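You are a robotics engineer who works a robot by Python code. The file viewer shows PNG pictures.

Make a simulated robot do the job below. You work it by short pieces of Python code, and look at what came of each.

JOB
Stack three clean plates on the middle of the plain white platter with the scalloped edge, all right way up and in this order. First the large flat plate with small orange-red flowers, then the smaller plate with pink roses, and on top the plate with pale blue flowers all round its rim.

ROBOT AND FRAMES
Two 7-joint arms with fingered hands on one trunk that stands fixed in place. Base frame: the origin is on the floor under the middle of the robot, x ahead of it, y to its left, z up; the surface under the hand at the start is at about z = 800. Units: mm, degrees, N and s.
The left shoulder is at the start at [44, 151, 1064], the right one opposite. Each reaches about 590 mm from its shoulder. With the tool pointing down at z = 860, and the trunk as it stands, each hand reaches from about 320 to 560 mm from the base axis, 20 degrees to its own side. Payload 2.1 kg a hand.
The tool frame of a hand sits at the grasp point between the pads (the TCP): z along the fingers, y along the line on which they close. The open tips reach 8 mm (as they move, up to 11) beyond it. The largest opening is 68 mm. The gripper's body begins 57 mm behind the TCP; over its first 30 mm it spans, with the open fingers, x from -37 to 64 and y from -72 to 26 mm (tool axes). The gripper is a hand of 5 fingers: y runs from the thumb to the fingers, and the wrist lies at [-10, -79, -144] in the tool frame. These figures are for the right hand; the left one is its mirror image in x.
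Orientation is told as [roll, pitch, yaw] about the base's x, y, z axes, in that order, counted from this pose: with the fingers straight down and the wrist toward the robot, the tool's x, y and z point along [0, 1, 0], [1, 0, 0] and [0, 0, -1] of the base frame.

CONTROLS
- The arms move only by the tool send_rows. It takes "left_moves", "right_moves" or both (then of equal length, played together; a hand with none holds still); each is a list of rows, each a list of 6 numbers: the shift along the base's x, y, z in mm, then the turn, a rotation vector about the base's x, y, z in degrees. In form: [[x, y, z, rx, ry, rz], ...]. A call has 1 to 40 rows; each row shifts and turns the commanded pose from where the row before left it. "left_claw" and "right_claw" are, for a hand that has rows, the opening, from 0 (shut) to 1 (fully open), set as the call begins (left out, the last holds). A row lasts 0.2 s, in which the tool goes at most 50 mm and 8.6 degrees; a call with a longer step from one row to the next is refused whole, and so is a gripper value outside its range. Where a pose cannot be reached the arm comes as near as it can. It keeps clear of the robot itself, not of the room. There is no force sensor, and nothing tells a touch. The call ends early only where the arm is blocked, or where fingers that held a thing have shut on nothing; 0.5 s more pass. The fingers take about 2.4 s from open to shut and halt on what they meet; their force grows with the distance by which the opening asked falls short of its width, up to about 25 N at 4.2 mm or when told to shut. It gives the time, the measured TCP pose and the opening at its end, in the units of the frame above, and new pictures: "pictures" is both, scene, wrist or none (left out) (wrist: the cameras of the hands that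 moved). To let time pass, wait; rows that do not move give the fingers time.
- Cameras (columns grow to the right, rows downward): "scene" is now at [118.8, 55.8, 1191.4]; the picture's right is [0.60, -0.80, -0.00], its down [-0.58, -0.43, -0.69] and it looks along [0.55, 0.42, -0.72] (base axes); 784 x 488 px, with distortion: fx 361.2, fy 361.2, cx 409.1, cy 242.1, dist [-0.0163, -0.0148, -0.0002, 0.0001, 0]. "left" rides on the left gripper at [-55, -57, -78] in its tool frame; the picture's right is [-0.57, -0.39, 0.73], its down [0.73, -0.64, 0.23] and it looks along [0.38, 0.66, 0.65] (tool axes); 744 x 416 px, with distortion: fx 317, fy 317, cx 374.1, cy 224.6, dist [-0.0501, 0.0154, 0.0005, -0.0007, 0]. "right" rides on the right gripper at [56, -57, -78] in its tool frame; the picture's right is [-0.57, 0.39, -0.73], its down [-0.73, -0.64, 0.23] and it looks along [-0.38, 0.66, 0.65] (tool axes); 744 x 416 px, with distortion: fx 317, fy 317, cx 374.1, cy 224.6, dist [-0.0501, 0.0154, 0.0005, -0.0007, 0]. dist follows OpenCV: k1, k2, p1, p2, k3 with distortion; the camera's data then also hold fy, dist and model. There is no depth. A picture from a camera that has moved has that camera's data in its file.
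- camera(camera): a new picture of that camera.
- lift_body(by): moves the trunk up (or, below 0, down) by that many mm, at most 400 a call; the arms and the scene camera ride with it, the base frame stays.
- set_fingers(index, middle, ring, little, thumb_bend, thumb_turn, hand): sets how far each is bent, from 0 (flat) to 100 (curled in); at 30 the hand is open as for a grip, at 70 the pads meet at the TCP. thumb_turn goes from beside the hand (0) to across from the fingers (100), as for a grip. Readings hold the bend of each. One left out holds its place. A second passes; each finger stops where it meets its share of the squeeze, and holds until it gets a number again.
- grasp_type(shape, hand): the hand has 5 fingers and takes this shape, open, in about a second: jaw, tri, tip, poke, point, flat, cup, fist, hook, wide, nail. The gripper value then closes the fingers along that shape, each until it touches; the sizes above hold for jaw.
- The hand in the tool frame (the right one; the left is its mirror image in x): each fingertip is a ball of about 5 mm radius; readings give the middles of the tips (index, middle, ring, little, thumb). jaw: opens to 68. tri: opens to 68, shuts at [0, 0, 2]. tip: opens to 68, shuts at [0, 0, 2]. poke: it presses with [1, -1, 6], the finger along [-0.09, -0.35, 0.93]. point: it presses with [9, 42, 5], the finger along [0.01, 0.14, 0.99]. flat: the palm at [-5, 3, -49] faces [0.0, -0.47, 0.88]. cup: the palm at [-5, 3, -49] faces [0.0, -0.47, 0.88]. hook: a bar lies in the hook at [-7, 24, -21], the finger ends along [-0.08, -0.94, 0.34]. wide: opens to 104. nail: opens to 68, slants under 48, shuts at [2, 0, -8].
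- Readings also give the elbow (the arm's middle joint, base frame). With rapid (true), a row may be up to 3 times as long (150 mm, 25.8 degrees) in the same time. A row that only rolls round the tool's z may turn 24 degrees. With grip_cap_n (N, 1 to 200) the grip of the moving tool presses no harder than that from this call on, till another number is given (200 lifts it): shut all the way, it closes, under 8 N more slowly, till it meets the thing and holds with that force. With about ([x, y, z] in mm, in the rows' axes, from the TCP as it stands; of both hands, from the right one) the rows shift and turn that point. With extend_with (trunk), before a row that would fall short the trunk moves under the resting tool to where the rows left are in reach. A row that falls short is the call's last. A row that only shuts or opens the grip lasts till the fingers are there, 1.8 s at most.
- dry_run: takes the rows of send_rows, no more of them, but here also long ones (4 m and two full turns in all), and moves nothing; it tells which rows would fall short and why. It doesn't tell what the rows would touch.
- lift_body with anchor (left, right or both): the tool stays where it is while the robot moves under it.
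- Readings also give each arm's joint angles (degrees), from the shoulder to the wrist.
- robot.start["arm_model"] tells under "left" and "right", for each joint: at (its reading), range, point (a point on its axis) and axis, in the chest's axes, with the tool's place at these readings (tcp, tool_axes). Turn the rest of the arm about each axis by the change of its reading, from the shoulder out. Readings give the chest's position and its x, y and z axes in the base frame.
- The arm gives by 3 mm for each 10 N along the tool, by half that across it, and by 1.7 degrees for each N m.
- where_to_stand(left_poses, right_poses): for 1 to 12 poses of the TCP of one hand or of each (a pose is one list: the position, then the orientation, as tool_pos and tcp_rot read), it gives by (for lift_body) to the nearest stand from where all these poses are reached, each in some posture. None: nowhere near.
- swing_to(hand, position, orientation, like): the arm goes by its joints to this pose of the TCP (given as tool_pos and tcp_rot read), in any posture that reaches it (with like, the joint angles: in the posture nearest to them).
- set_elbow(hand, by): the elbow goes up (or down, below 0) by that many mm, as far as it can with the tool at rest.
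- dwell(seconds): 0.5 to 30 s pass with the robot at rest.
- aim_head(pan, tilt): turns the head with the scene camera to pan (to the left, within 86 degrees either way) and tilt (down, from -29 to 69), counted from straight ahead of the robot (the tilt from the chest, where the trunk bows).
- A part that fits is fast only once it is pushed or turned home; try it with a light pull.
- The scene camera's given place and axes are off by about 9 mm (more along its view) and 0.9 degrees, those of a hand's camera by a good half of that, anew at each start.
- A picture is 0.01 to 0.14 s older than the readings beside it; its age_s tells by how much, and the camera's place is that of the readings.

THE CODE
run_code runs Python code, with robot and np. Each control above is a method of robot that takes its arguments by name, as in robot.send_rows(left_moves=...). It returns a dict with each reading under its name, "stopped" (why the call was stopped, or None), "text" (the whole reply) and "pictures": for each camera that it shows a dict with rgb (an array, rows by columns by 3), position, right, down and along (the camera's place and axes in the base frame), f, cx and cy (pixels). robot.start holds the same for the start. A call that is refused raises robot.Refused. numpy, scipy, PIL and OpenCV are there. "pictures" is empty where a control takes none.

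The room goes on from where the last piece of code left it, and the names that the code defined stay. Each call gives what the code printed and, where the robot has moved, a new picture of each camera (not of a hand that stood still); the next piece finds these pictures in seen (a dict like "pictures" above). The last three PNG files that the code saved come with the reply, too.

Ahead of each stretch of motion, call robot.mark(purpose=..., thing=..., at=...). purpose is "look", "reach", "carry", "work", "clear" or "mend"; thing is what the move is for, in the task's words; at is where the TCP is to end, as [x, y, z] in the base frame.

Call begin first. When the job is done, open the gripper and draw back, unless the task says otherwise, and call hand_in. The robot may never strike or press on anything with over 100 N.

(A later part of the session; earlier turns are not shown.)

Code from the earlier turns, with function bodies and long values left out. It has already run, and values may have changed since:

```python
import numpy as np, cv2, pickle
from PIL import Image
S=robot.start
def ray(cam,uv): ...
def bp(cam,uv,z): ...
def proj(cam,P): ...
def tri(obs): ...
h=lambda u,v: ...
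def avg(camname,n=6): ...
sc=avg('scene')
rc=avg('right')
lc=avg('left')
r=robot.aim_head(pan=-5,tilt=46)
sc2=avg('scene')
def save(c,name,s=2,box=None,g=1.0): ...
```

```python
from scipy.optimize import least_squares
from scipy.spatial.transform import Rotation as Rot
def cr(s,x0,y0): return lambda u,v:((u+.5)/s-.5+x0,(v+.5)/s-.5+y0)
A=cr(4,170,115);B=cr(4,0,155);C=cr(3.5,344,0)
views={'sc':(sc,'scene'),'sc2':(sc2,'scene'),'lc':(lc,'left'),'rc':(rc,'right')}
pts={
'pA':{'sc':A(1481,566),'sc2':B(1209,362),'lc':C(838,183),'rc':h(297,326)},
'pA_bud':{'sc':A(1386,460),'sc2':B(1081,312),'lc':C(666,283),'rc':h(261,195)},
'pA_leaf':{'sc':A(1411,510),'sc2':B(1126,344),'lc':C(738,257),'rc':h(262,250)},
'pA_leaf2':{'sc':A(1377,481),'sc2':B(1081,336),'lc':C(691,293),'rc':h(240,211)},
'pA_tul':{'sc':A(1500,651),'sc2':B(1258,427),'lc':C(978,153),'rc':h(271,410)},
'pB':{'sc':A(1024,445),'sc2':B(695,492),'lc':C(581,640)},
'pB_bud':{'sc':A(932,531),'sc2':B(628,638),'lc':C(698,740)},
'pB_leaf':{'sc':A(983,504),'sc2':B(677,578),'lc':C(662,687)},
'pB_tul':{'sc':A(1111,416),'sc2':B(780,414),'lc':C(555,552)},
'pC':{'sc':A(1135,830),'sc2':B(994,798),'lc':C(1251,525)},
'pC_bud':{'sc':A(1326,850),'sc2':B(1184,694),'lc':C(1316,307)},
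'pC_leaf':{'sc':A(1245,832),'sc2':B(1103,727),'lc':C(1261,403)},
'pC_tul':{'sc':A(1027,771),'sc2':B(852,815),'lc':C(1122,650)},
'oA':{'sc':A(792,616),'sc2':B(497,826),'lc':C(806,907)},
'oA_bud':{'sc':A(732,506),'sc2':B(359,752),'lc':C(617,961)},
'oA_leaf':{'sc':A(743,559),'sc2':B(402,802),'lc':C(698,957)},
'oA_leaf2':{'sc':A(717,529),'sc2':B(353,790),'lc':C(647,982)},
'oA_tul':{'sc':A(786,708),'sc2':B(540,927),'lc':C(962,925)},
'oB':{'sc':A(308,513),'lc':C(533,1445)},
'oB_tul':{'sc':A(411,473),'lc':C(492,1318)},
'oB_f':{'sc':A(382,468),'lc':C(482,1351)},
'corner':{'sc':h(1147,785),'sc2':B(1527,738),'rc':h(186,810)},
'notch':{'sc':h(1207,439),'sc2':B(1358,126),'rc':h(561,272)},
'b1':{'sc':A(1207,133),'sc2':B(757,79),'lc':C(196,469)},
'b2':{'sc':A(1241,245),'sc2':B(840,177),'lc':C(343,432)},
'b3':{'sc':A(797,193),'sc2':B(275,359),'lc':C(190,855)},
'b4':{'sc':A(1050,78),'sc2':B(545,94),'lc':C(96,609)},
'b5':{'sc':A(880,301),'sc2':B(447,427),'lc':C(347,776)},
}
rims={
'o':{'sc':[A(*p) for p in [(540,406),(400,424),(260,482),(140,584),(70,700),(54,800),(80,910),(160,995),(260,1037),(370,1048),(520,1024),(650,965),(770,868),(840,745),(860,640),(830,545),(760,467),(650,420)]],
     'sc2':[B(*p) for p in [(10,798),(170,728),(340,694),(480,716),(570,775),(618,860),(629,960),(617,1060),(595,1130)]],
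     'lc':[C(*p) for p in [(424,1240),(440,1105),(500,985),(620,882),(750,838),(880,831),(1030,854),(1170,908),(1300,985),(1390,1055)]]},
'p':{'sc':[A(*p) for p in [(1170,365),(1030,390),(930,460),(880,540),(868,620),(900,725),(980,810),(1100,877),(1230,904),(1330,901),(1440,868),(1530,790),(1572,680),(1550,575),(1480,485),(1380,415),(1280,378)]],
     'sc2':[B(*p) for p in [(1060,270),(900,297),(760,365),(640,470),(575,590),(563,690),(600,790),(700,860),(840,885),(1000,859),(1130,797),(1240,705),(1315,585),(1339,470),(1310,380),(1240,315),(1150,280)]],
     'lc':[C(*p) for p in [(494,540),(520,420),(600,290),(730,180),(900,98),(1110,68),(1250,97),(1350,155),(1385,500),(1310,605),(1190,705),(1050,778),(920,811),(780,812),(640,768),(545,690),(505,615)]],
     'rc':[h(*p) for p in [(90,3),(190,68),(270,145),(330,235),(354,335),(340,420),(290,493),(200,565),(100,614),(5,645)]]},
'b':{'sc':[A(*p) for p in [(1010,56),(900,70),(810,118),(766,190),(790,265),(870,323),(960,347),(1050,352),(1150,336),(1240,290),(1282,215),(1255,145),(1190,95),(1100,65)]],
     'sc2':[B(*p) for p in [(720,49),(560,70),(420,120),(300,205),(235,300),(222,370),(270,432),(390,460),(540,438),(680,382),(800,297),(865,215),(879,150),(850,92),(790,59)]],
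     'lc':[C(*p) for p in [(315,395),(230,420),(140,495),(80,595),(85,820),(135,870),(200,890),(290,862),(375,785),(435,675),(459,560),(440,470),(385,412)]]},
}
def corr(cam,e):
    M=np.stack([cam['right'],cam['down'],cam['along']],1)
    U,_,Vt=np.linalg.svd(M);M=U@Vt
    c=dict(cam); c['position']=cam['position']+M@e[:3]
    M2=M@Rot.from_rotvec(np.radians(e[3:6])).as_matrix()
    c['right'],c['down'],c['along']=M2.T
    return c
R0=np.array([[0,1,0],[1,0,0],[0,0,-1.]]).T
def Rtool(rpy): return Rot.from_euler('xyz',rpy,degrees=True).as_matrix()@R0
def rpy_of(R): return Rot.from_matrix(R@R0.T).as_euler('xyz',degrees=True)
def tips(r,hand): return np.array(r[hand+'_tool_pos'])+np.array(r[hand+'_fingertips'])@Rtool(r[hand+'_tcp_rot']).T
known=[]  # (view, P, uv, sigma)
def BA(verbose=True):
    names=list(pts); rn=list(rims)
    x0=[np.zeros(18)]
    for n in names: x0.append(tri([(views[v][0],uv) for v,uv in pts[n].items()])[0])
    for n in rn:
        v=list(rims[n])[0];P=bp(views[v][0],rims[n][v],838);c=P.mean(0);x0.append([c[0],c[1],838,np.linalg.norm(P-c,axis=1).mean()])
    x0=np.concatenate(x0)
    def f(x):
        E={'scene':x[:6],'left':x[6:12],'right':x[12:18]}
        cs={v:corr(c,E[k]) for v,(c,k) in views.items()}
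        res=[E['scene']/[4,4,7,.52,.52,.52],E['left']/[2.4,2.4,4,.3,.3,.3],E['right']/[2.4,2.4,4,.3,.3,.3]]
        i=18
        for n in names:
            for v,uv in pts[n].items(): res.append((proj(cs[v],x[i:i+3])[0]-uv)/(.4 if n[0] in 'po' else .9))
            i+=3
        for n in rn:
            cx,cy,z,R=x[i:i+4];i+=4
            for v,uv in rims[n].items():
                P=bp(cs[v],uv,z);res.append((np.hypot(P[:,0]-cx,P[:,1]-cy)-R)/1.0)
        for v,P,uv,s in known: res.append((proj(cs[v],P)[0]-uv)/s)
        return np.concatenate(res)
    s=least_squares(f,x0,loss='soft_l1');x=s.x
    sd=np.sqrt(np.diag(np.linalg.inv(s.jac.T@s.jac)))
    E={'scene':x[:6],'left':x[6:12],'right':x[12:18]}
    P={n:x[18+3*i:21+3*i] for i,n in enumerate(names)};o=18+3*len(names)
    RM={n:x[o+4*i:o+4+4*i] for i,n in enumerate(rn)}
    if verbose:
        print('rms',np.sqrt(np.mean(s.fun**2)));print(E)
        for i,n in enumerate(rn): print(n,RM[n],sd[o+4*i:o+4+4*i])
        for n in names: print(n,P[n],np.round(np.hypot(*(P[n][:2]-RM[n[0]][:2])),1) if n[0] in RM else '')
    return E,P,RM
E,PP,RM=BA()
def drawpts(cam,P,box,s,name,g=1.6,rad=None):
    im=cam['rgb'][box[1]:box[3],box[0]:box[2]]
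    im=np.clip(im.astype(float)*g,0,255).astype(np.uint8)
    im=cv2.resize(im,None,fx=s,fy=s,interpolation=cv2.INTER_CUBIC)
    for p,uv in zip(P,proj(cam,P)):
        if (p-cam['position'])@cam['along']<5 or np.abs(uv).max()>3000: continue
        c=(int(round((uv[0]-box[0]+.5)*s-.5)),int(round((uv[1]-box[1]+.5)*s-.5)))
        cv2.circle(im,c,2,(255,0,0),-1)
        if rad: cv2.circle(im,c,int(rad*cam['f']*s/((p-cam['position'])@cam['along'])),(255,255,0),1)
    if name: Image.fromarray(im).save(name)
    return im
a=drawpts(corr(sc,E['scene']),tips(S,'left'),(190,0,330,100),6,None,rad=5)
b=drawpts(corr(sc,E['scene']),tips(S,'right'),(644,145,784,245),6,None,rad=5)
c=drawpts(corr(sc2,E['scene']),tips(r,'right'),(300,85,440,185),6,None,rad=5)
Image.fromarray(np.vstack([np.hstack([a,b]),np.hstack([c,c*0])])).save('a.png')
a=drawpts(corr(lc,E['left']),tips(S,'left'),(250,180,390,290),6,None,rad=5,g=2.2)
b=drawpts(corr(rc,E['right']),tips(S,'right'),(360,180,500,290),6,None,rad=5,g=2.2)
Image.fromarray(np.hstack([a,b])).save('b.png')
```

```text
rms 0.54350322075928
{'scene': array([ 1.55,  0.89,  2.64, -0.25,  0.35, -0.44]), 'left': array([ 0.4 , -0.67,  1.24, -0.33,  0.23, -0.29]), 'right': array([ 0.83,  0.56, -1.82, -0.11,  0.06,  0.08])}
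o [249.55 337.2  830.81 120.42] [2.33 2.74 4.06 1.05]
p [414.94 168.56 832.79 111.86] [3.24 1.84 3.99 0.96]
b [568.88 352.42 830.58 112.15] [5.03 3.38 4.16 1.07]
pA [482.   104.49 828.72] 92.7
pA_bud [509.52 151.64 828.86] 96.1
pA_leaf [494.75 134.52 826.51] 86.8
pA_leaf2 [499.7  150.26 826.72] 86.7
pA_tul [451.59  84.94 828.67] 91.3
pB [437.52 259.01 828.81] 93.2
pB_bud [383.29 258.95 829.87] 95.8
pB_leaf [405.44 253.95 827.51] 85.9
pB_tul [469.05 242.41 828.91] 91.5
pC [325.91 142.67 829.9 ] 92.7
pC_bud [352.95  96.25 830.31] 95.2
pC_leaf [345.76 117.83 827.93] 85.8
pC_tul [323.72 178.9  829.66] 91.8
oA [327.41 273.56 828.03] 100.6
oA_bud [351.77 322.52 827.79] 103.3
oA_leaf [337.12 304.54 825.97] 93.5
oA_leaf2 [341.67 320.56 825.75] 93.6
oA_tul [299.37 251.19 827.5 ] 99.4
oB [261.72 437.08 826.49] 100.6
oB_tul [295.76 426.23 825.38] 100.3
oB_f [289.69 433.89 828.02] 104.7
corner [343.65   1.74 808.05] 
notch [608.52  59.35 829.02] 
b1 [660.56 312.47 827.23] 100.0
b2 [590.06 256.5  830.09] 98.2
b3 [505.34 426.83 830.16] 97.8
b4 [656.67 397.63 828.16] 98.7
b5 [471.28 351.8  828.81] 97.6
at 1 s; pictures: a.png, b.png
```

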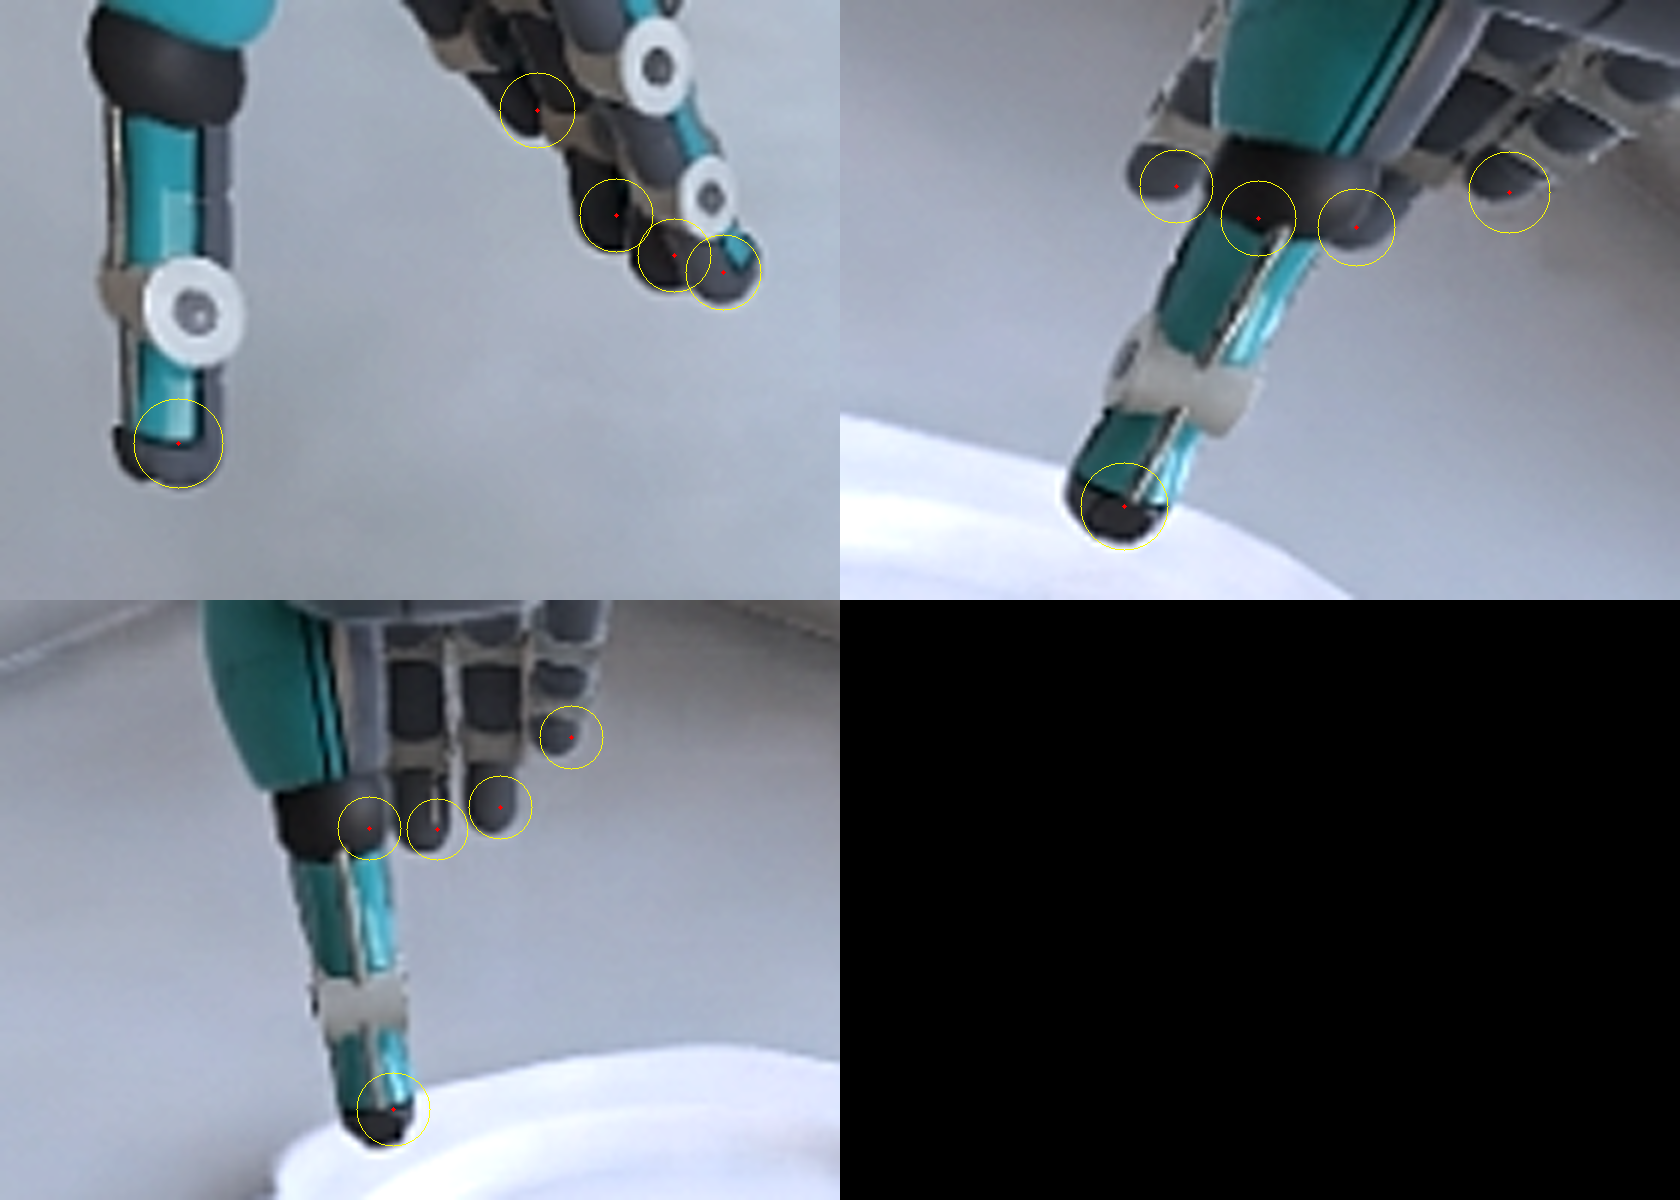

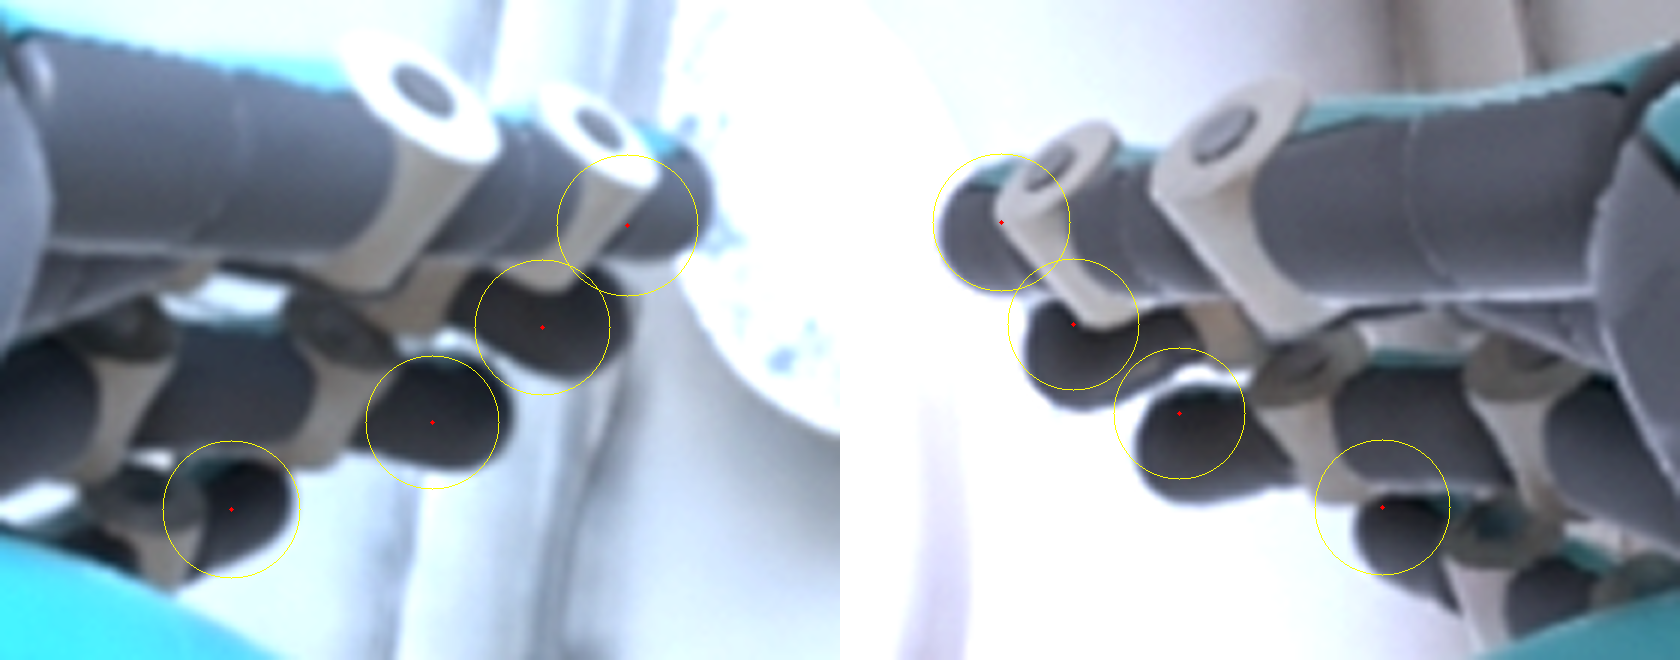

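```python
tl=tips(S,'left');tr=tips(S,'right');tr2=tips(r,'right')
a1=cr(6,190,0);a2=cr(6,644,145);a3=cr(6,300,85);b1=cr(6,250,180);b2=cr(6,360,180)
known[:]=[('sc',tl[0],a1(724,267),.7),('sc',tl[1],a1(667,257),.7),('sc',tl[4],a1(180,443),.9),
('sc',tr[0],a2(1163-840,175),.7),('sc',tr[2],a2(1352-840,213),.9),('sc',tr[4],a2(1120-840,497),1),
('sc2',tr2[1],a3(424,825-600),.7),('sc2',tr2[2],a3(492,805-600),.7),('sc2',tr2[4],a3(379,1107-600),1),
('lc',tl[0],b1(652,200),1),('lc',tl[1],b1(573,318),1),('lc',tl[2],b1(456,412),1),
('rc',tr[0],b2(1002-840,233),1),('rc',tr[1],b2(1083-840,352),1),('rc',tr[2],b2(1194-840,446),1)]
E,PP,RM=BA()
CS={v:corr(c,E[k]) for v,(c,k) in views.items()}
# finger joints in the left tool frame
Rl=Rtool(S['left_tcp_rot']);pl=np.array(S['left_tool_pos'])
for n,u1,u2 in [('PIP',a1(657,65),b1(423,88)),('DIP',a1(711,198),b1(600,128)),('thumbIP',a1(196,312),C(307,1363)),('thumbMCP',a1(167,60),h(668,756))]:
    P,e=tri([(CS['sc'],u1),(CS['lc'],u2)]);print(n,Rl.T@(P-pl),e)
save(sc2,'a.png',s=6,box=(300,140,540,310),g=1.2)
save(rc,'b.png',s=4.5,box=(150,110,430,410),g=1.5)
save(sc,'c.png',s=5,box=(544,190,784,420),g=1.5)
```

```text
rms 0.6360197432205814
{'scene': array([ 1.78,  1.99,  3.4 , -0.08,  0.43, -0.31]), 'left': array([-1.73,  0.84,  4.11, -0.09,  0.25, -0.24]), 'right': array([ 0.56, -0.94,  2.47, -0.05,  0.1 ,  0.18])}
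o [252.69 341.29 825.46 122.14] [0.94 1.24 1.61 0.56]
p [419.41 169.74 828.24 113.29] [1.53 0.63 1.65 0.5 ]
b [575.61 355.3  826.6  113.65] [2.62 1.55 1.93 0.66]
pA [487.11 104.69 824.26] 93.9
pA_bud [515.   152.28 824.47] 97.2
pA_leaf [500.07 135.02 822.05] 87.8
pA_leaf2 [505.12 150.92 822.24] 87.8
pA_tul [456.42  84.97 824.05] 92.5
pB [442.66 261.31 824.1 ] 94.5
pB_bud [387.81 261.46 824.93] 97.0
pB_leaf [410.21 256.3  822.64] 87.0
pB_tul [474.49 244.37 824.34] 92.8
pC [329.3  143.78 824.87] 93.8
pC_bud [356.48  96.68 825.47] 96.4
pC_leaf [349.3  118.55 822.99] 86.8
pC_tul [327.22 180.52 824.55] 92.8
oA [331.31 276.45 822.82] 101.9
oA_bud [356.13 325.95 822.73] 104.6
oA_leaf [341.24 307.82 820.78] 94.7
oA_leaf2 [345.9  324.02 820.59] 94.8
oA_tul [302.84 253.87 822.19] 100.8
oB [265.22 442.09 821.62] 101.6
oB_tul [299.62 430.97 820.6 ] 101.2
oB_f [293.49 438.74 823.28] 105.7
corner [347.67   0.97 801.48] 
notch [614.67  59.   824.78] 
b1 [667.89 314.47 823.6 ] 100.9
b2 [596.73 258.19 826.06] 99.4
b3 [511.44 430.67 826.09] 99.0
b4 [663.98 400.45 824.7 ] 99.2
b5 [476.98 355.07 824.37] 98.6
PIP [-11.33  28.36 -24.38] [array([ 0.2, -0.3]), array([0.5, 0.6])]
DIP [-9.81 34.25 -8.31] [array([ 0.1, -0.2]), array([0.3, 0.4])]
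thumbIP [ -7.09 -35.32 -12.74] [array([-0.4,  0. ]), array([-0.1, -1.2])]
thumbMCP [ -2.65 -27.83 -34.44] [array([-0.9,  0. ]), array([ 0.1, -2.9])]
at 1 s; pictures: a.png, b.png, c.png
```

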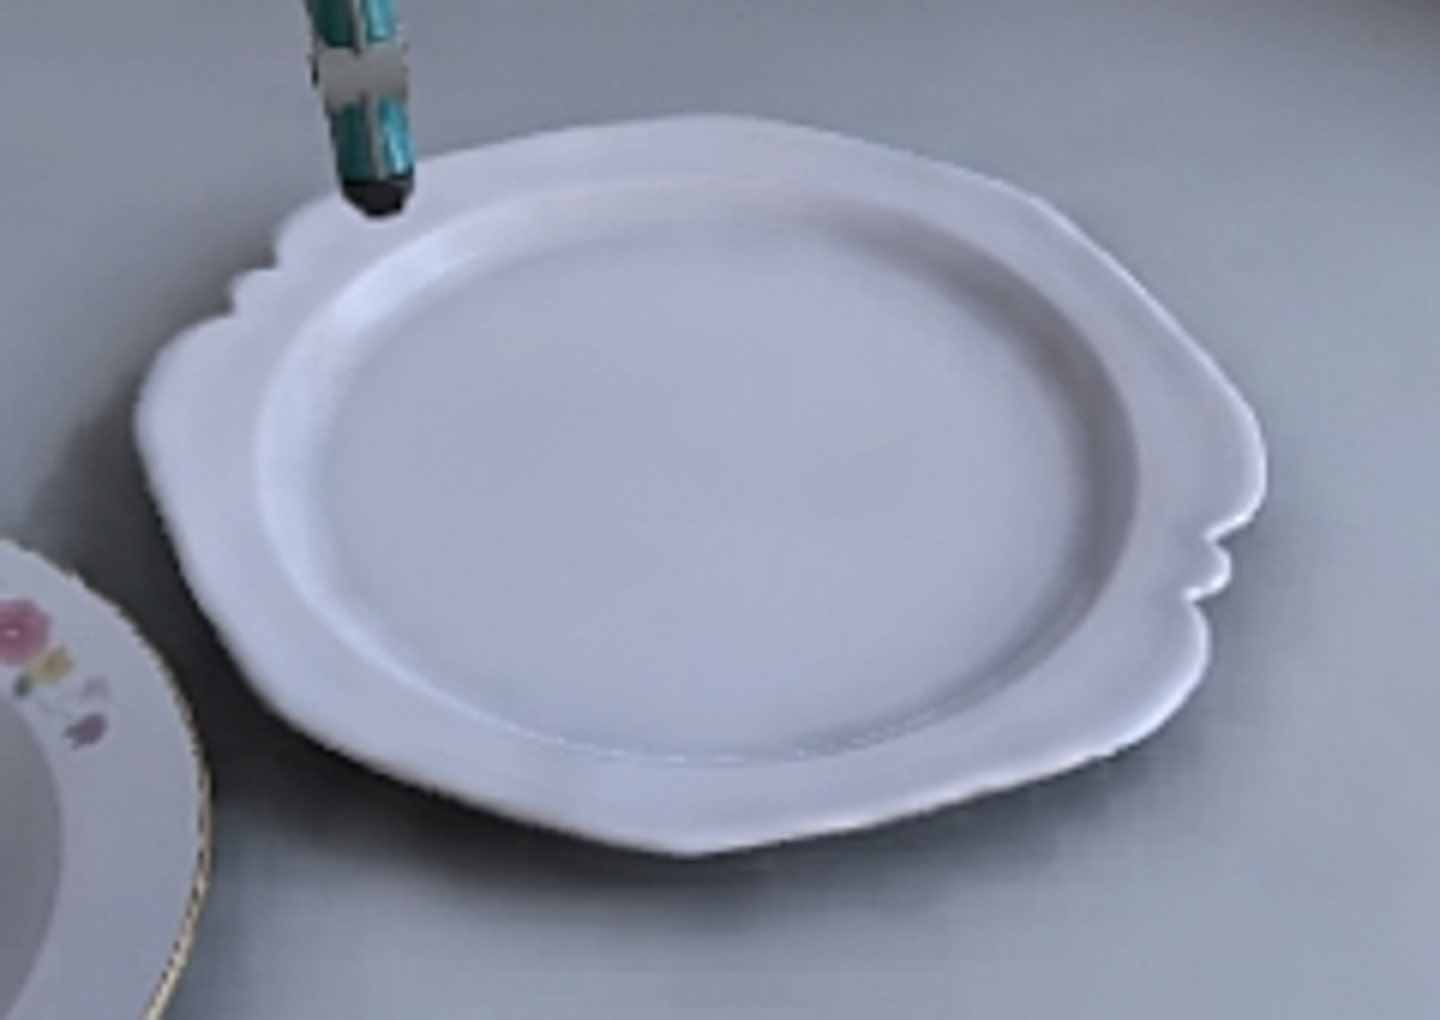

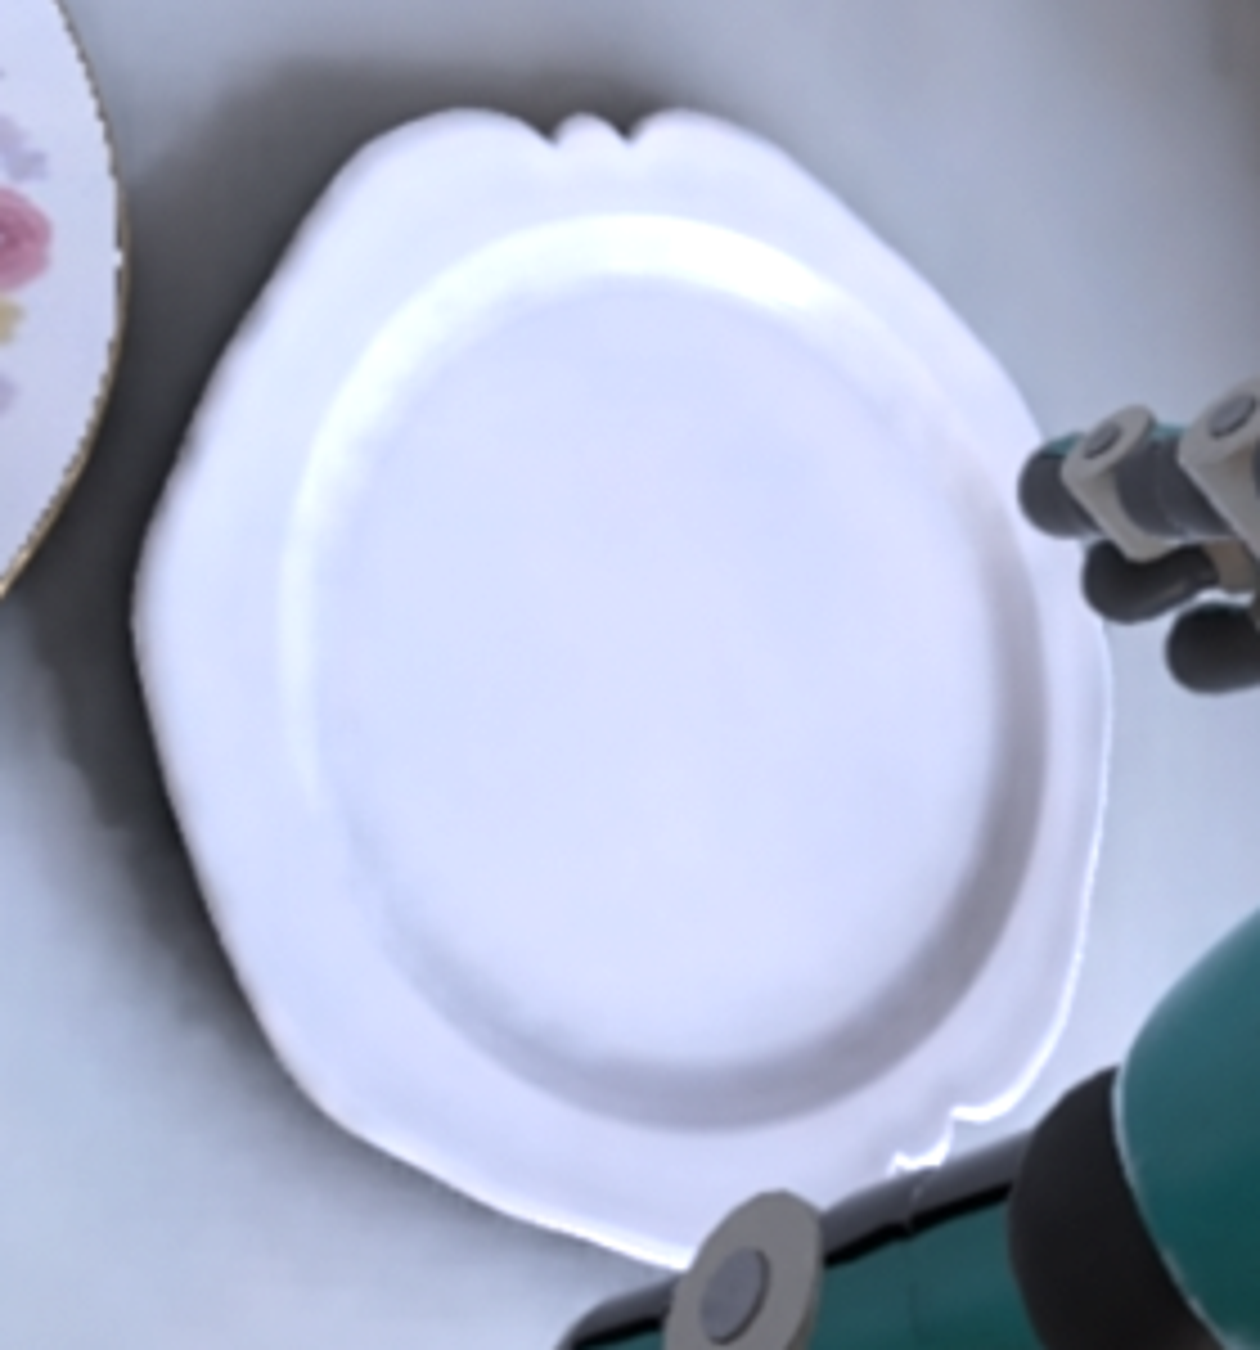

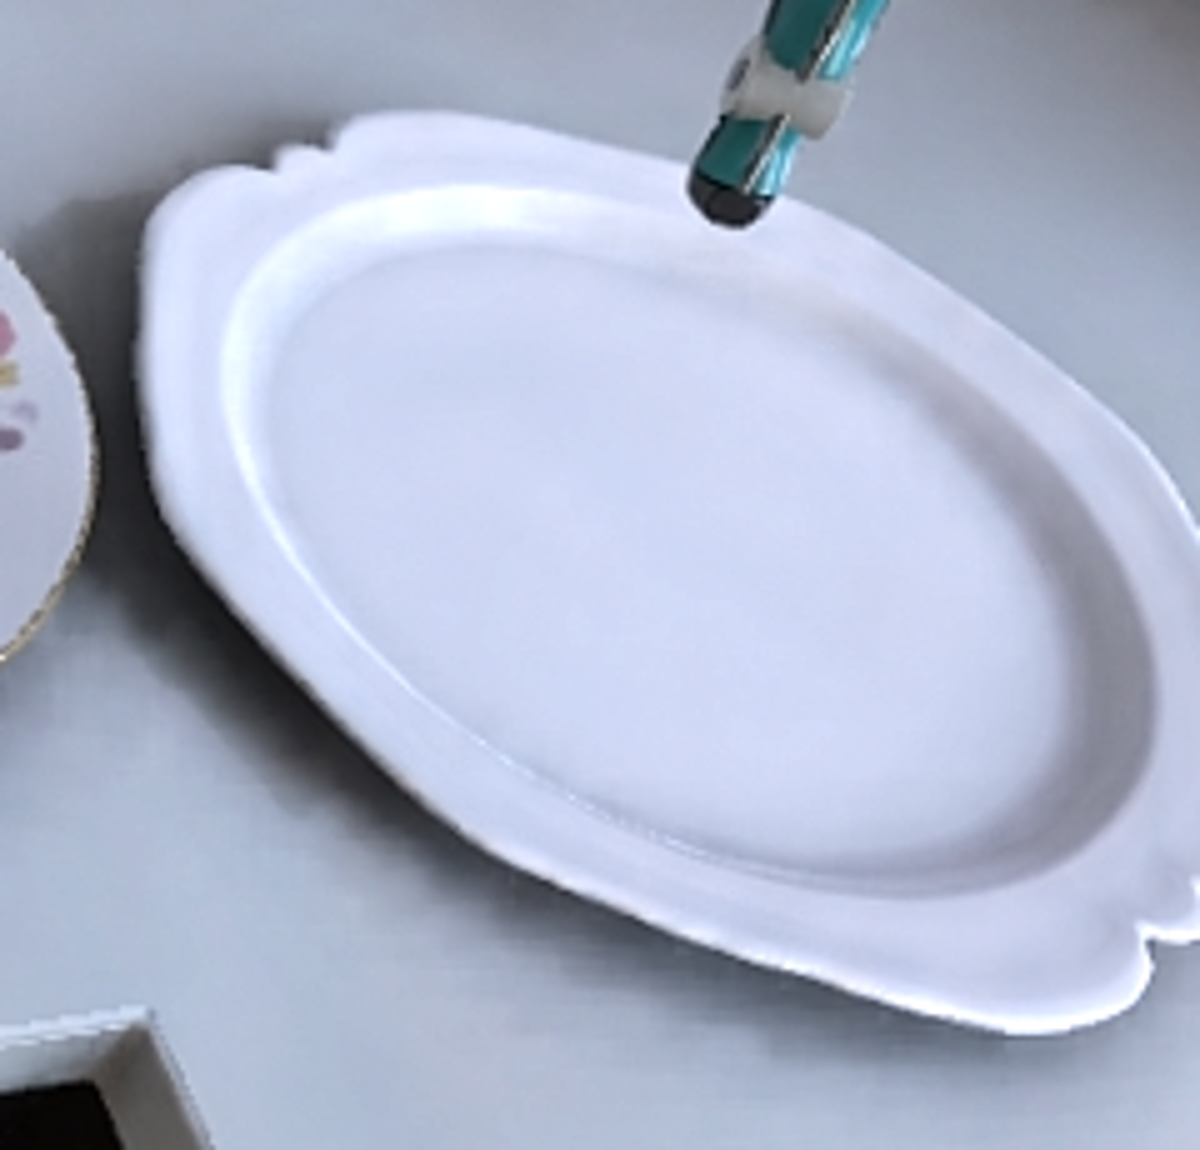

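```python
pa=cr(6,300,140);pb=cr(4.5,150,110);pc=cr(5,544,190)
def fitcircle(obs,z0=815,cfix=None):
    P=bp(obs[0][0],obs[0][1],z0);c=P.mean(0) if cfix is None else np.array([*cfix,z0])
    def f(x):
        cc=x[:2] if cfix is None else cfix
        return np.concatenate([np.linalg.norm(bp(cam,uv,x[2])[:,:2]-cc,axis=1)-x[3] for cam,uv in obs]+[(x[:2]-c[:2])*1e-4])
    s=least_squares(f,[c[0],c[1],z0,np.linalg.norm(P-c,axis=1).mean()]);return s.x,np.sqrt(np.mean(s.fun**2))
print('platter well top',fitcircle([(CS['sc2'],[pa(*p) for p in [(700,175),(520,200),(370,268),(275,370),(255,480),(310,615),(450,708),(600,752),(720,762),(880,740),(1030,665),(1120,555),(1138,460),(1090,345),(990,255),(860,195)]]),
 (CS['rc'],[pb(*p) for p in [(630,213),(490,250),(370,360),(295,520),(282,660),(400,960),(560,1095),(710,1135),(870,1090),(990,960),(1047,740),(1020,560),(860,305),(750,237)]]),
 (CS['sc'],[pc(*p) for p in [(470,185),(330,212),(245,285),(222,385),(260,520),(380,675),(560,795),(740,873),(920,900),(1070,855),(1150,740),(1140,600),(1050,455),(900,325),(620,207)]])]))
print('platter floor',fitcircle([(CS['sc2'],[pa(*p) for p in [(700,228),(540,255),(410,320),(330,420),(325,520),(1075,480),(1050,385),(970,300),(850,245),(1040,590)]]),
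 (CS['rc'],[pb(*p) for p in [(630,280),(500,318),(390,430),(330,580),(322,700),(560,1020),(700,1060),(850,1015),(950,900),(995,720),(970,560),(800,330)]])],z0=808))
for o in [[(CS['sc2'],pa(235,316)),(CS['rc'],pb(552,148)),(CS['sc'],pc(274,171))],[(CS['sc2'],pa(277,266)),(CS['rc'],pb(627,146)),(CS['sc'],pc(331,151))],[(CS['sc2'],pa(1192,600)),(CS['rc'],pb(897,1165)),(CS['sc'],pc(1147,937))],[(CS['sc2'],pa(1212,538)),(CS['rc'],pb(955,1118))]]: print(tri(o))
print('pink well top',fitcircle([(CS['sc'],[A(*p) for p in [(1465,660),(1440,745),(1370,800),(1260,820),(1440,590),(1350,490),(1190,435),(1030,495),(962,610)]]),(CS['lc'],[C(*p) for p in [(1000,190),(1130,215),(1215,300),(1232,400),(870,215),(720,300),(585,510)]]),(CS['sc2'],[B(*p) for p in [(1241,490),(1215,590),(1150,680),(1215,420),(1100,350)]]),(CS['rc'],[h(*p) for p in [(258,320),(240,400),(160,480),(20,535),(10,130),(130,180)]])],cfix=RM['p'][:2]))
print('pink floor',fitcircle([(CS['sc'],[A(*p) for p in [(1190,500),(1070,540),(1025,620),(1070,725),(1240,790),(1360,745),(1395,660),(1340,555)]]),(CS['lc'],[C(*p) for p in [(970,275),(800,320),(690,420),(660,520),(720,620),(850,655),(1050,580),(1135,420),(1090,315)]])],cfix=RM['p'][:2],z0=805))
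print('or well top',fitcircle([(CS['sc'],[A(*p) for p in [(770,700),(745,785),(670,865),(560,920),(165,750),(220,620),(400,495),(540,470),(690,525)]]),(CS['lc'],[C(*p) for p in [(900,945),(1060,990),(1200,1090),(1320,1235),(510,1240),(540,1100)]]),(CS['sc2'],[B(*p) for p in [(520,1000),(505,1110),(500,915),(400,825)]])],cfix=RM['o'][:2]))
print('or floor',fitcircle([(CS['sc'],[A(*p) for p in [(520,530),(370,570),(270,660),(235,760),(290,870),(440,918),(600,865),(700,760),(722,660),(660,560)]]),(CS['lc'],[C(*p) for p in [(850,1000),(700,1030),(610,1130),(582,1250),(620,1420),(1050,1065),(1190,1210),(1270,1400)]])],cfix=RM['o'][:2],z0=805))
print('bl well top',fitcircle([(CS['sc'],[A(*p) for p in [(1208,210),(1180,265),(1100,298),(1020,305),(1170,140),(1020,97),(880,135),(838,200)]]),(CS['lc'],[C(*p) for p in [(300,465),(370,505),(398,600),(370,710),(210,500),(130,620)]])],cfix=RM['b'][:2]))
print('bl floor',fitcircle([(CS['sc'],[A(*p) for p in [(1020,147),(920,175),(888,225),(1160,230),(1120,172)]]),(CS['lc'],[C(*p) for p in [(290,520),(350,550),(367,610),(320,735),(220,775),(160,690),(190,590)]])],cfix=RM['b'][:2],z0=805))
def ortho(cam,z,xr=(50,850),yr=(-300,700),s=1.0):
    X,Y=np.meshgrid(np.arange(xr[1],xr[0],-1/s),np.arange(yr[1],yr[0],-1/s),indexing='ij')
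    P=np.stack([X.ravel(),Y.ravel(),np.full(X.size,z)],1)
    uv=proj(cam,P);d=P-cam['position'];bad=(d@cam['along'])/np.linalg.norm(d,axis=1)<0.5;uv[bad]=-10
    return cv2.remap(cam['rgb'],uv[:,0].reshape(X.shape).astype(np.float32),uv[:,1].reshape(X.shape).astype(np.float32),cv2.INTER_CUBIC)
o1=ortho(CS['sc'],826);o2=ortho(CS['sc2'],826)
o1[:,650:]=o2[:,650:]
save(o1,'a.png',s=1.3,g=1.5)
print('edge',bp(CS['sc'],[h(1147,785),h(340,900),h(700,850)],801),'wall base',bp(CS['sc'],[h(0,322),h(500,280),h(1000,240),h(1385,218)],801))
```

```text
platter well top (array([550.02, -59.33, 819.77, 111.38]), np.float64(0.990126888195245))
platter floor (array([552.08, -60.22, 808.56,  98.26]), np.float64(1.6137293429327633))
(array([600.  ,  59.44, 824.39]), [array([-0.1, -0.4]), array([-0.1, -0.2]), array([0.1, 0.5])])
(array([617.95,  48.65, 826.05]), [array([-0.1, -0. ]), array([0.1, 0.1]), array([-0.1,  0.1])])
(array([ 478.42, -169.64,  822.19]), [array([ 0.4, -0.3]), array([-0.3,  0.1]), array([-0.4, -0.1])])
(array([ 496.97, -178.91,  823.7 ]), [array([ 0.1, -0.2]), array([-0.3,  0. ])])
pink well top (array([419.41, 169.74, 817.48,  80.91]), np.float64(5.465348846093617))
pink floor (array([419.41, 169.74, 808.21,  62.  ]), np.float64(1.2117812900210243))
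or well top (array([252.69, 341.29, 818.07,  93.57]), np.float64(1.6507589309711335))
or floor (array([252.69, 341.29, 807.99,  76.49]), np.float64(1.136638767976563))
bl well top (array([575.61, 355.3 , 821.4 ,  81.61]), np.float64(2.762009111438959))
bl floor (array([575.61, 355.3 , 807.54,  60.94]), np.float64(1.1607319148742172))
edge [[347.2    0.84 801.  ]
 [ 57.09 291.95 801.  ]
 [180.43 169.81 801.  ]] wall base [[ 103.71 1063.15  801.  ]
 [ 454.43  705.32  801.  ]
 [ 841.5   338.7   801.  ]
 [1187.65   -2.92  801.  ]]
at 1 s; pictures: a.png
```

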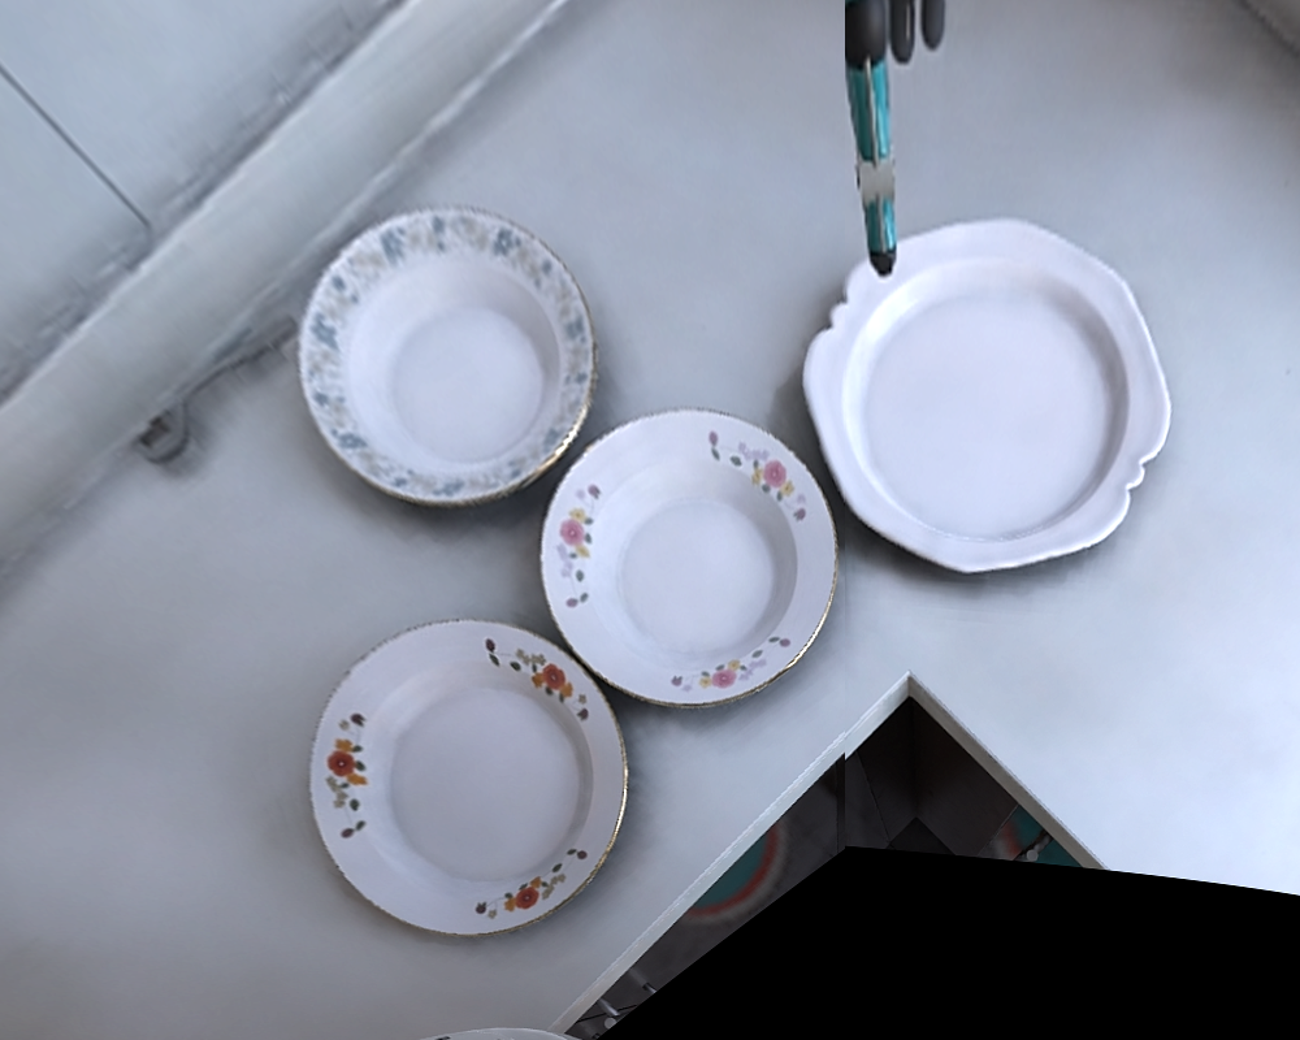

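```python
AM=S['arm_model'];Cp=np.array(S['chest position']);Cx=np.array(S['chest axes']).T
def fk(hand,q,allp=False):
    m=AM[hand];R=np.eye(3);t=np.zeros(3);ps=[]
    for i in range(7):
        a=np.array(m['axis'][i]);a=a/np.linalg.norm(a);p=np.array(m['point'][i])
        ps.append(Cp+Cx@(R@p+t))
        Ri=Rot.from_rotvec(a*np.radians(q[i]-m['at'][i])).as_matrix()
        t=R@(p-Ri@p)+t;R=R@Ri
    P=Cp+Cx@(R@np.array(m['tcp'])+t);Rt=Cx@R@np.array(m['tool_axes']).T
    return (P,Rt,np.array(ps)) if allp else (P,Rt)
def ik(hand,P,Rt,q0,w=0.02,qref=None):
    rg=np.array(AM[hand]['range']);mid=rg.mean(1);hw=(rg[:,1]-rg[:,0])/2
    def f(q):
        p,R=fk(hand,q)
        reg=((q-mid)/hw)**3*w*30 if qref is None else (q-qref)*w
        return np.concatenate([p-P,Rot.from_matrix(R@Rt.T).as_rotvec()*200,reg])
    s=least_squares(f,np.clip(q0,rg[:,0]+1.1,rg[:,1]-1.1),bounds=(rg[:,0]+1,rg[:,1]-1),max_nfev=60)
    return s.x,np.linalg.norm(s.fun[:6])
def dvec(az): return np.array([np.cos(np.radians(az)),np.sin(np.radians(az)),0])
UP=np.array([0,0,1.])
def Rg(az,th,roll=0):
    d=dvec(az);t=np.radians(th);z=d*np.cos(t)-UP*np.sin(t);y=-UP*np.cos(t)-d*np.sin(t)
    return Rot.from_rotvec(d*np.radians(roll)).as_matrix()@np.stack([np.cross(y,z),y,z],1)
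CO=np.array([252.7,341.3,0]);CPk=np.array([419.4,169.7,0]);CB=np.array([575.6,355.3,0]);CW=np.array([549.5,-60,0])
rng=np.random.default_rng(0)
def sols(hand,P,Rt,n=6):
    out=[];rg=np.array(AM[hand]['range'])
    for k in range(n):
        q0=np.array([20,40,0,90,rng.uniform(-140,140),rng.choice([-60,60]),rng.uniform(-150,150)])
        q,e=ik(hand,P,Rt,q0)
        if e<1.5 and not any(np.abs(q-o).max()<15 for o in out): out.append(q)
    return out
for nm,c,rr,azs,th in [('or',CO,97,[-45,-20,0,20,45],18),('plat',CW,97,[-60,-40,-20,0],30),('blue',CB,88,[0,20],18)]:
    for az in azs:
        P=c-dvec(az)*rr+UP*822
        for q in sols('left',P,Rg(az,th)):
            print(nm,az,q.round(0),'elbow',fk('left',q,True)[2][3].round(0))
```

```text
or -45 [  37.  106.  -94.   79.   -1.   51. -130.] elbow [  24.  368. 1093.]
or -45 [ -33.  112.  -57.   78. -137.  -60.   23.] elbow [  94.  361. 1105.]
or -45 [-37.  49.  55.  78.  96. -87.  90.] elbow [-34. 329. 961.]
or -20 [ -11.  117.  -78.  111. -109.  -43.    6.] elbow [  71.  356. 1138.]
or -20 [-39.  23.  65. 111. -99.  83. -60.] elbow [-86. 256. 921.]
or -20 [-37.  22.  66. 111.  79. -86. 119.] elbow [-81. 253. 914.]
or 0 [  67.  129. -124.  132.  -13.   -8.  -97.] elbow [ -69.  334. 1111.]
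or 0 [-34.   3.  66. 132.  63. -84. 139.] elbow [-87. 184. 891.]
or 0 [  25.  119. -102.  132.  -69.  -29.  -30.] elbow [  12.  355. 1141.]
or 0 [ -3. 118. -84. 132. -71. -42. -22.] elbow [  58.  356. 1143.]
plat -60 [ 78.  -2. -59.  15.  73. -65. 130.] elbow [ 255.  123. 1010.]
plat -60 [ 81. -15.  81.  14. 120.  66. -66.] elbow [ 254.  120. 1011.]
plat -60 [ 81.  -1. -81.  15. -85.  62. -50.] elbow [ 255.  124. 1011.]
plat -40 [ 52.  -6. -20.  61.  18. -84. 162.] elbow [215. 119. 931.]
plat -40 [  82.   14.  -94.   61.   78.  -54. -170.] elbow [ 255.  179. 1011.]
plat -20 [  83.    6.  -97.   65. -115.   60.   47.] elbow [ 257.  151. 1012.]
plat -20 [  74.    6.  -82.   65. -127.   68.   42.] elbow [249. 150. 987.]
plat -20 [  81.    7.  -93.   65.   62.  -62. -134.] elbow [ 255.  151. 1005.]
plat 0 [  78.  -10.  -89.   47.   53.  -70. -116.] elbow [ 244.   87. 1000.]
plat 0 [  65.  -14.  -61.   47.   26.  -79. -127.] elbow [228.  78. 970.]
plat 0 [  83.  -11.  -99.   47. -117.   66.   67.] elbow [ 247.   86. 1012.]
blue 0 [ 68.   7.  72.  49. -26. -66. 121.] elbow [236. 201. 970.]
blue 0 [ 75.   5.  88.  49. 141.  62. -67.] elbow [244. 197. 988.]
blue 0 [ 60.  11.  52.  49.  -9. -69. 131.] elbow [222. 212. 952.]
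blue 0 [  58.   48.  -48.   49. -111.   48.   -9.] elbow [181. 300. 979.]
blue 0 [  86.   51. -114.   49.  114.  -28.  170.] elbow [ 196.  305. 1028.]
blue 20 [  49.   34.  -26.   60.   28.  -62. -156.] elbow [188. 265. 945.]
blue 20 [  74.   48.  -86.   60.   57.  -45. -133.] elbow [ 199.  295. 1005.]
blue 20 [  60.   44.  -56.   60.   44.  -54. -143.] elbow [190. 288. 975.]
at 1 s; pictures: none, as the robot has not moved
```

```python
last=r
def pose(hand,rr=None):
    rr=rr or last
    return np.array(rr[hand+'_tool_pos'],float),Rtool(rr[hand+'_tcp_rot'])
def rows_from(poses):
    out=[]
    for (p0,R0_),(p1,R1) in zip(poses[:-1],poses[1:]):
        out.append([*map(float,p1-p0),*map(float,np.degrees(Rot.from_matrix(R1@R0_.T).as_rotvec()))])
    return out
def interp(a,b,n,long=False,ease=False):
    rv=Rot.from_matrix(b[1]@a[1].T).as_rotvec()
    if long: rv=rv-2*np.pi*rv/np.linalg.norm(rv)
    ts=np.arange(1,n+1)/n
    if ease: ts=0.5*ts+0.5*(0.5-0.5*np.cos(np.pi*ts))
    return [(a[0]+(b[0]-a[0])*t,Rot.from_rotvec(rv*t).as_matrix()@a[1]) for t in ts]
a=pose('left');az=-15
pre=(CO-dvec(az)*150+UP*845,Rg(az,18))
print(np.degrees(Rot.from_matrix(pre[1]@a[1].T).as_rotvec()))
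for lg in (False,True):
    path=[a]+interp(a,pre,12,long=lg)
    q=np.array(last['left_joint angles'])
    for P,Rt in path[1:]:
        q,e=ik('left',P,Rt,q,qref=q);ps=fk('left',q,True)[2];print(q.round(0),round(e,1),ps[3].round(0),ps[5].round(0))
    more=[(CO-dvec(az)*97+UP*820,Rg(az,18)),(CO-dvec(az)*105+UP*900,Rg(az,5)),(CW-dvec(az)*97+UP*890,Rg(az,5)),(CW-dvec(az)*97+UP*830,Rg(az,5)),(CW-dvec(az)*97+UP*830,Rg(az,33)),(CW-dvec(az)*150+UP*860,Rg(az,33)),
      (CPk-dvec(az)*140+UP*850,Rg(az,18)),(CPk-dvec(az)*88+UP*821,Rg(az,18)),(CPk-dvec(az)*88+UP*880,Rg(az,5)),(CW-dvec(az)*88+UP*840,Rg(az,5)),(CW-dvec(az)*150+UP*860,Rg(az,33)),
      (CB-dvec(20)*140+UP*850,Rg(20,18)),(CB-dvec(20)*88+UP*821,Rg(20,18)),(CB-dvec(20)*88+UP*835,Rg(20,3)),(CB-dvec(20)*100+UP*890,Rg(20,3)),(CW-dvec(az)*88+UP*850,Rg(az,3))]
    d=robot.dry_run(left_moves=rows_from(path+more));print(d['text'])
```

```text
[-98.19  12.96 135.37]
[ 54. 110. -18. 114. 107. -78.  31.] 0.0 [   8.  358. 1128.] [ 188.  325. 1216.]
[ 62. 118. -33. 118. 110. -70.  39.] 0.0 [ -20.  350. 1133.] [ 173.  336. 1195.]
[ 66. 125. -45. 121. 112. -64.  47.] 0.0 [ -43.  340. 1136.] [ 157.  347. 1172.]
[ 68. 130. -55. 124. 114. -58.  54.] 0.0 [ -61.  330. 1136.] [ 140.  357. 1149.]
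[ 70. 135. -64. 126. 115. -53.  61.] 0.0 [ -76.  321. 1137.] [ 122.  366. 1126.]
[ 70. 139. -73. 127. 117. -48.  67.] 0.0 [ -87.  313. 1136.] [ 104.  374. 1103.]
[ 71. 141. -81. 127. 119. -44.  72.] 0.0 [ -95.  307. 1135.] [  85.  381. 1079.]
[ 71. 143. -90. 126. 121. -41.  77.] 0.0 [-101.  302. 1132.] [  67.  387. 1055.]
[ 72. 144. -98. 124. 124. -38.  81.] 0.0 [-106.  300. 1127.] [  48.  392. 1032.]
[  74.  144. -106.  121.  128.  -35.   85.] 0.0 [-110.  299. 1120.] [  31.  395. 1009.]
[  76.  144. -113.  118.  132.  -34.   89.] 0.0 [-113.  298. 1110.] [ 13. 398. 986.]
[  79.  144. -120.  114.  137.  -34.   94.] 0.0 [-116.  298. 1099.] [ -3. 400. 965.]
left hand would fall short: row 15, 16, 17, 18, 19, 22, 23, 24, 28 (row 15: joint 4 at its end (1 is at the shoulder); short by 401.0 mm and 0.0 degrees; another posture of the arm reaches the last pose; with extend_with the robot looks for a place from which the rows are in reach)
left fingertips at the last pose, as now bent (base frame): [[465.0, -35.0, 813.0], [463.0, -46.0, 812.0], [457.0, -55.0, 812.0], [443.0, -62.0, 815.0], [467.0, -39.0, 890.0]]
[  29.   83.   28.  117.   90. -105.    8.] 0.0 [  70.  369. 1059.] [ 186.  314. 1216.]
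[  25.   71.   39.  123.   85. -114.   -9.] 0.0 [  80.  363. 1018.] [ 169.  315. 1194.]
[  11.   65.   54.  130.   86. -114.  -27.] 0.0 [ 64. 357. 992.] [ 151.  318. 1171.]
[   1.   57.   64.  135.   86. -114.  -47.] 0.0 [ 45. 347. 966.] [ 132.  322. 1147.]
[  -6.   49.   72.  138.   87. -114.  -68.] 0.0 [ 24. 332. 941.] [ 113.  327. 1123.]
[ -11.   40.   77.  140.   87. -114.  -93.] 0.0 [  3. 311. 919.] [  94.  334. 1099.]
[ -15.   32.   82.  139.   87. -114. -118.] 0.0 [-16. 287. 903.] [  75.  343. 1075.]
[ -19.   24.   84.  137.   85. -114. -145.] 0.0 [-33. 264. 892.] [  57.  353. 1052.]
[ -22.   19.   86.  133.   83. -112. -171.] 0.0 [-49. 246. 889.] [  40.  364. 1029.]
[ -65.   26.   76.  138.   86.  -70. -171.] 43.1 [-130.  269.  999.] [  58.  344. 1024.]
[ -65.   28.   67.  142.   70.  -68. -171.] 81.9 [-124.  276.  997.] [  73.  323. 1006.]
[ -65.   32.   51.  142.   46.  -61. -171.] 116.6 [-117.  283.  993.] [ 84. 303. 966.]
left hand would fall short: row 10, 11, 12, 13, 14, 15, 16, 17, 18, 19, 20 (row 10: joint 7 at its end (1 is at the shoulder); short by 23.0 mm and 14.0 degrees; another posture of the arm reaches the last pose; with extend_with the robot looks for a place from which the rows are in reach)
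left fingertips at the last pose, as now bent (base frame): [[465.0, -35.0, 813.0], [463.0, -46.0, 812.0], [457.0, -55.0, 812.0], [443.0, -62.0, 815.0], [467.0, -39.0, 890.0]]
at 1 s; pictures: scene
```

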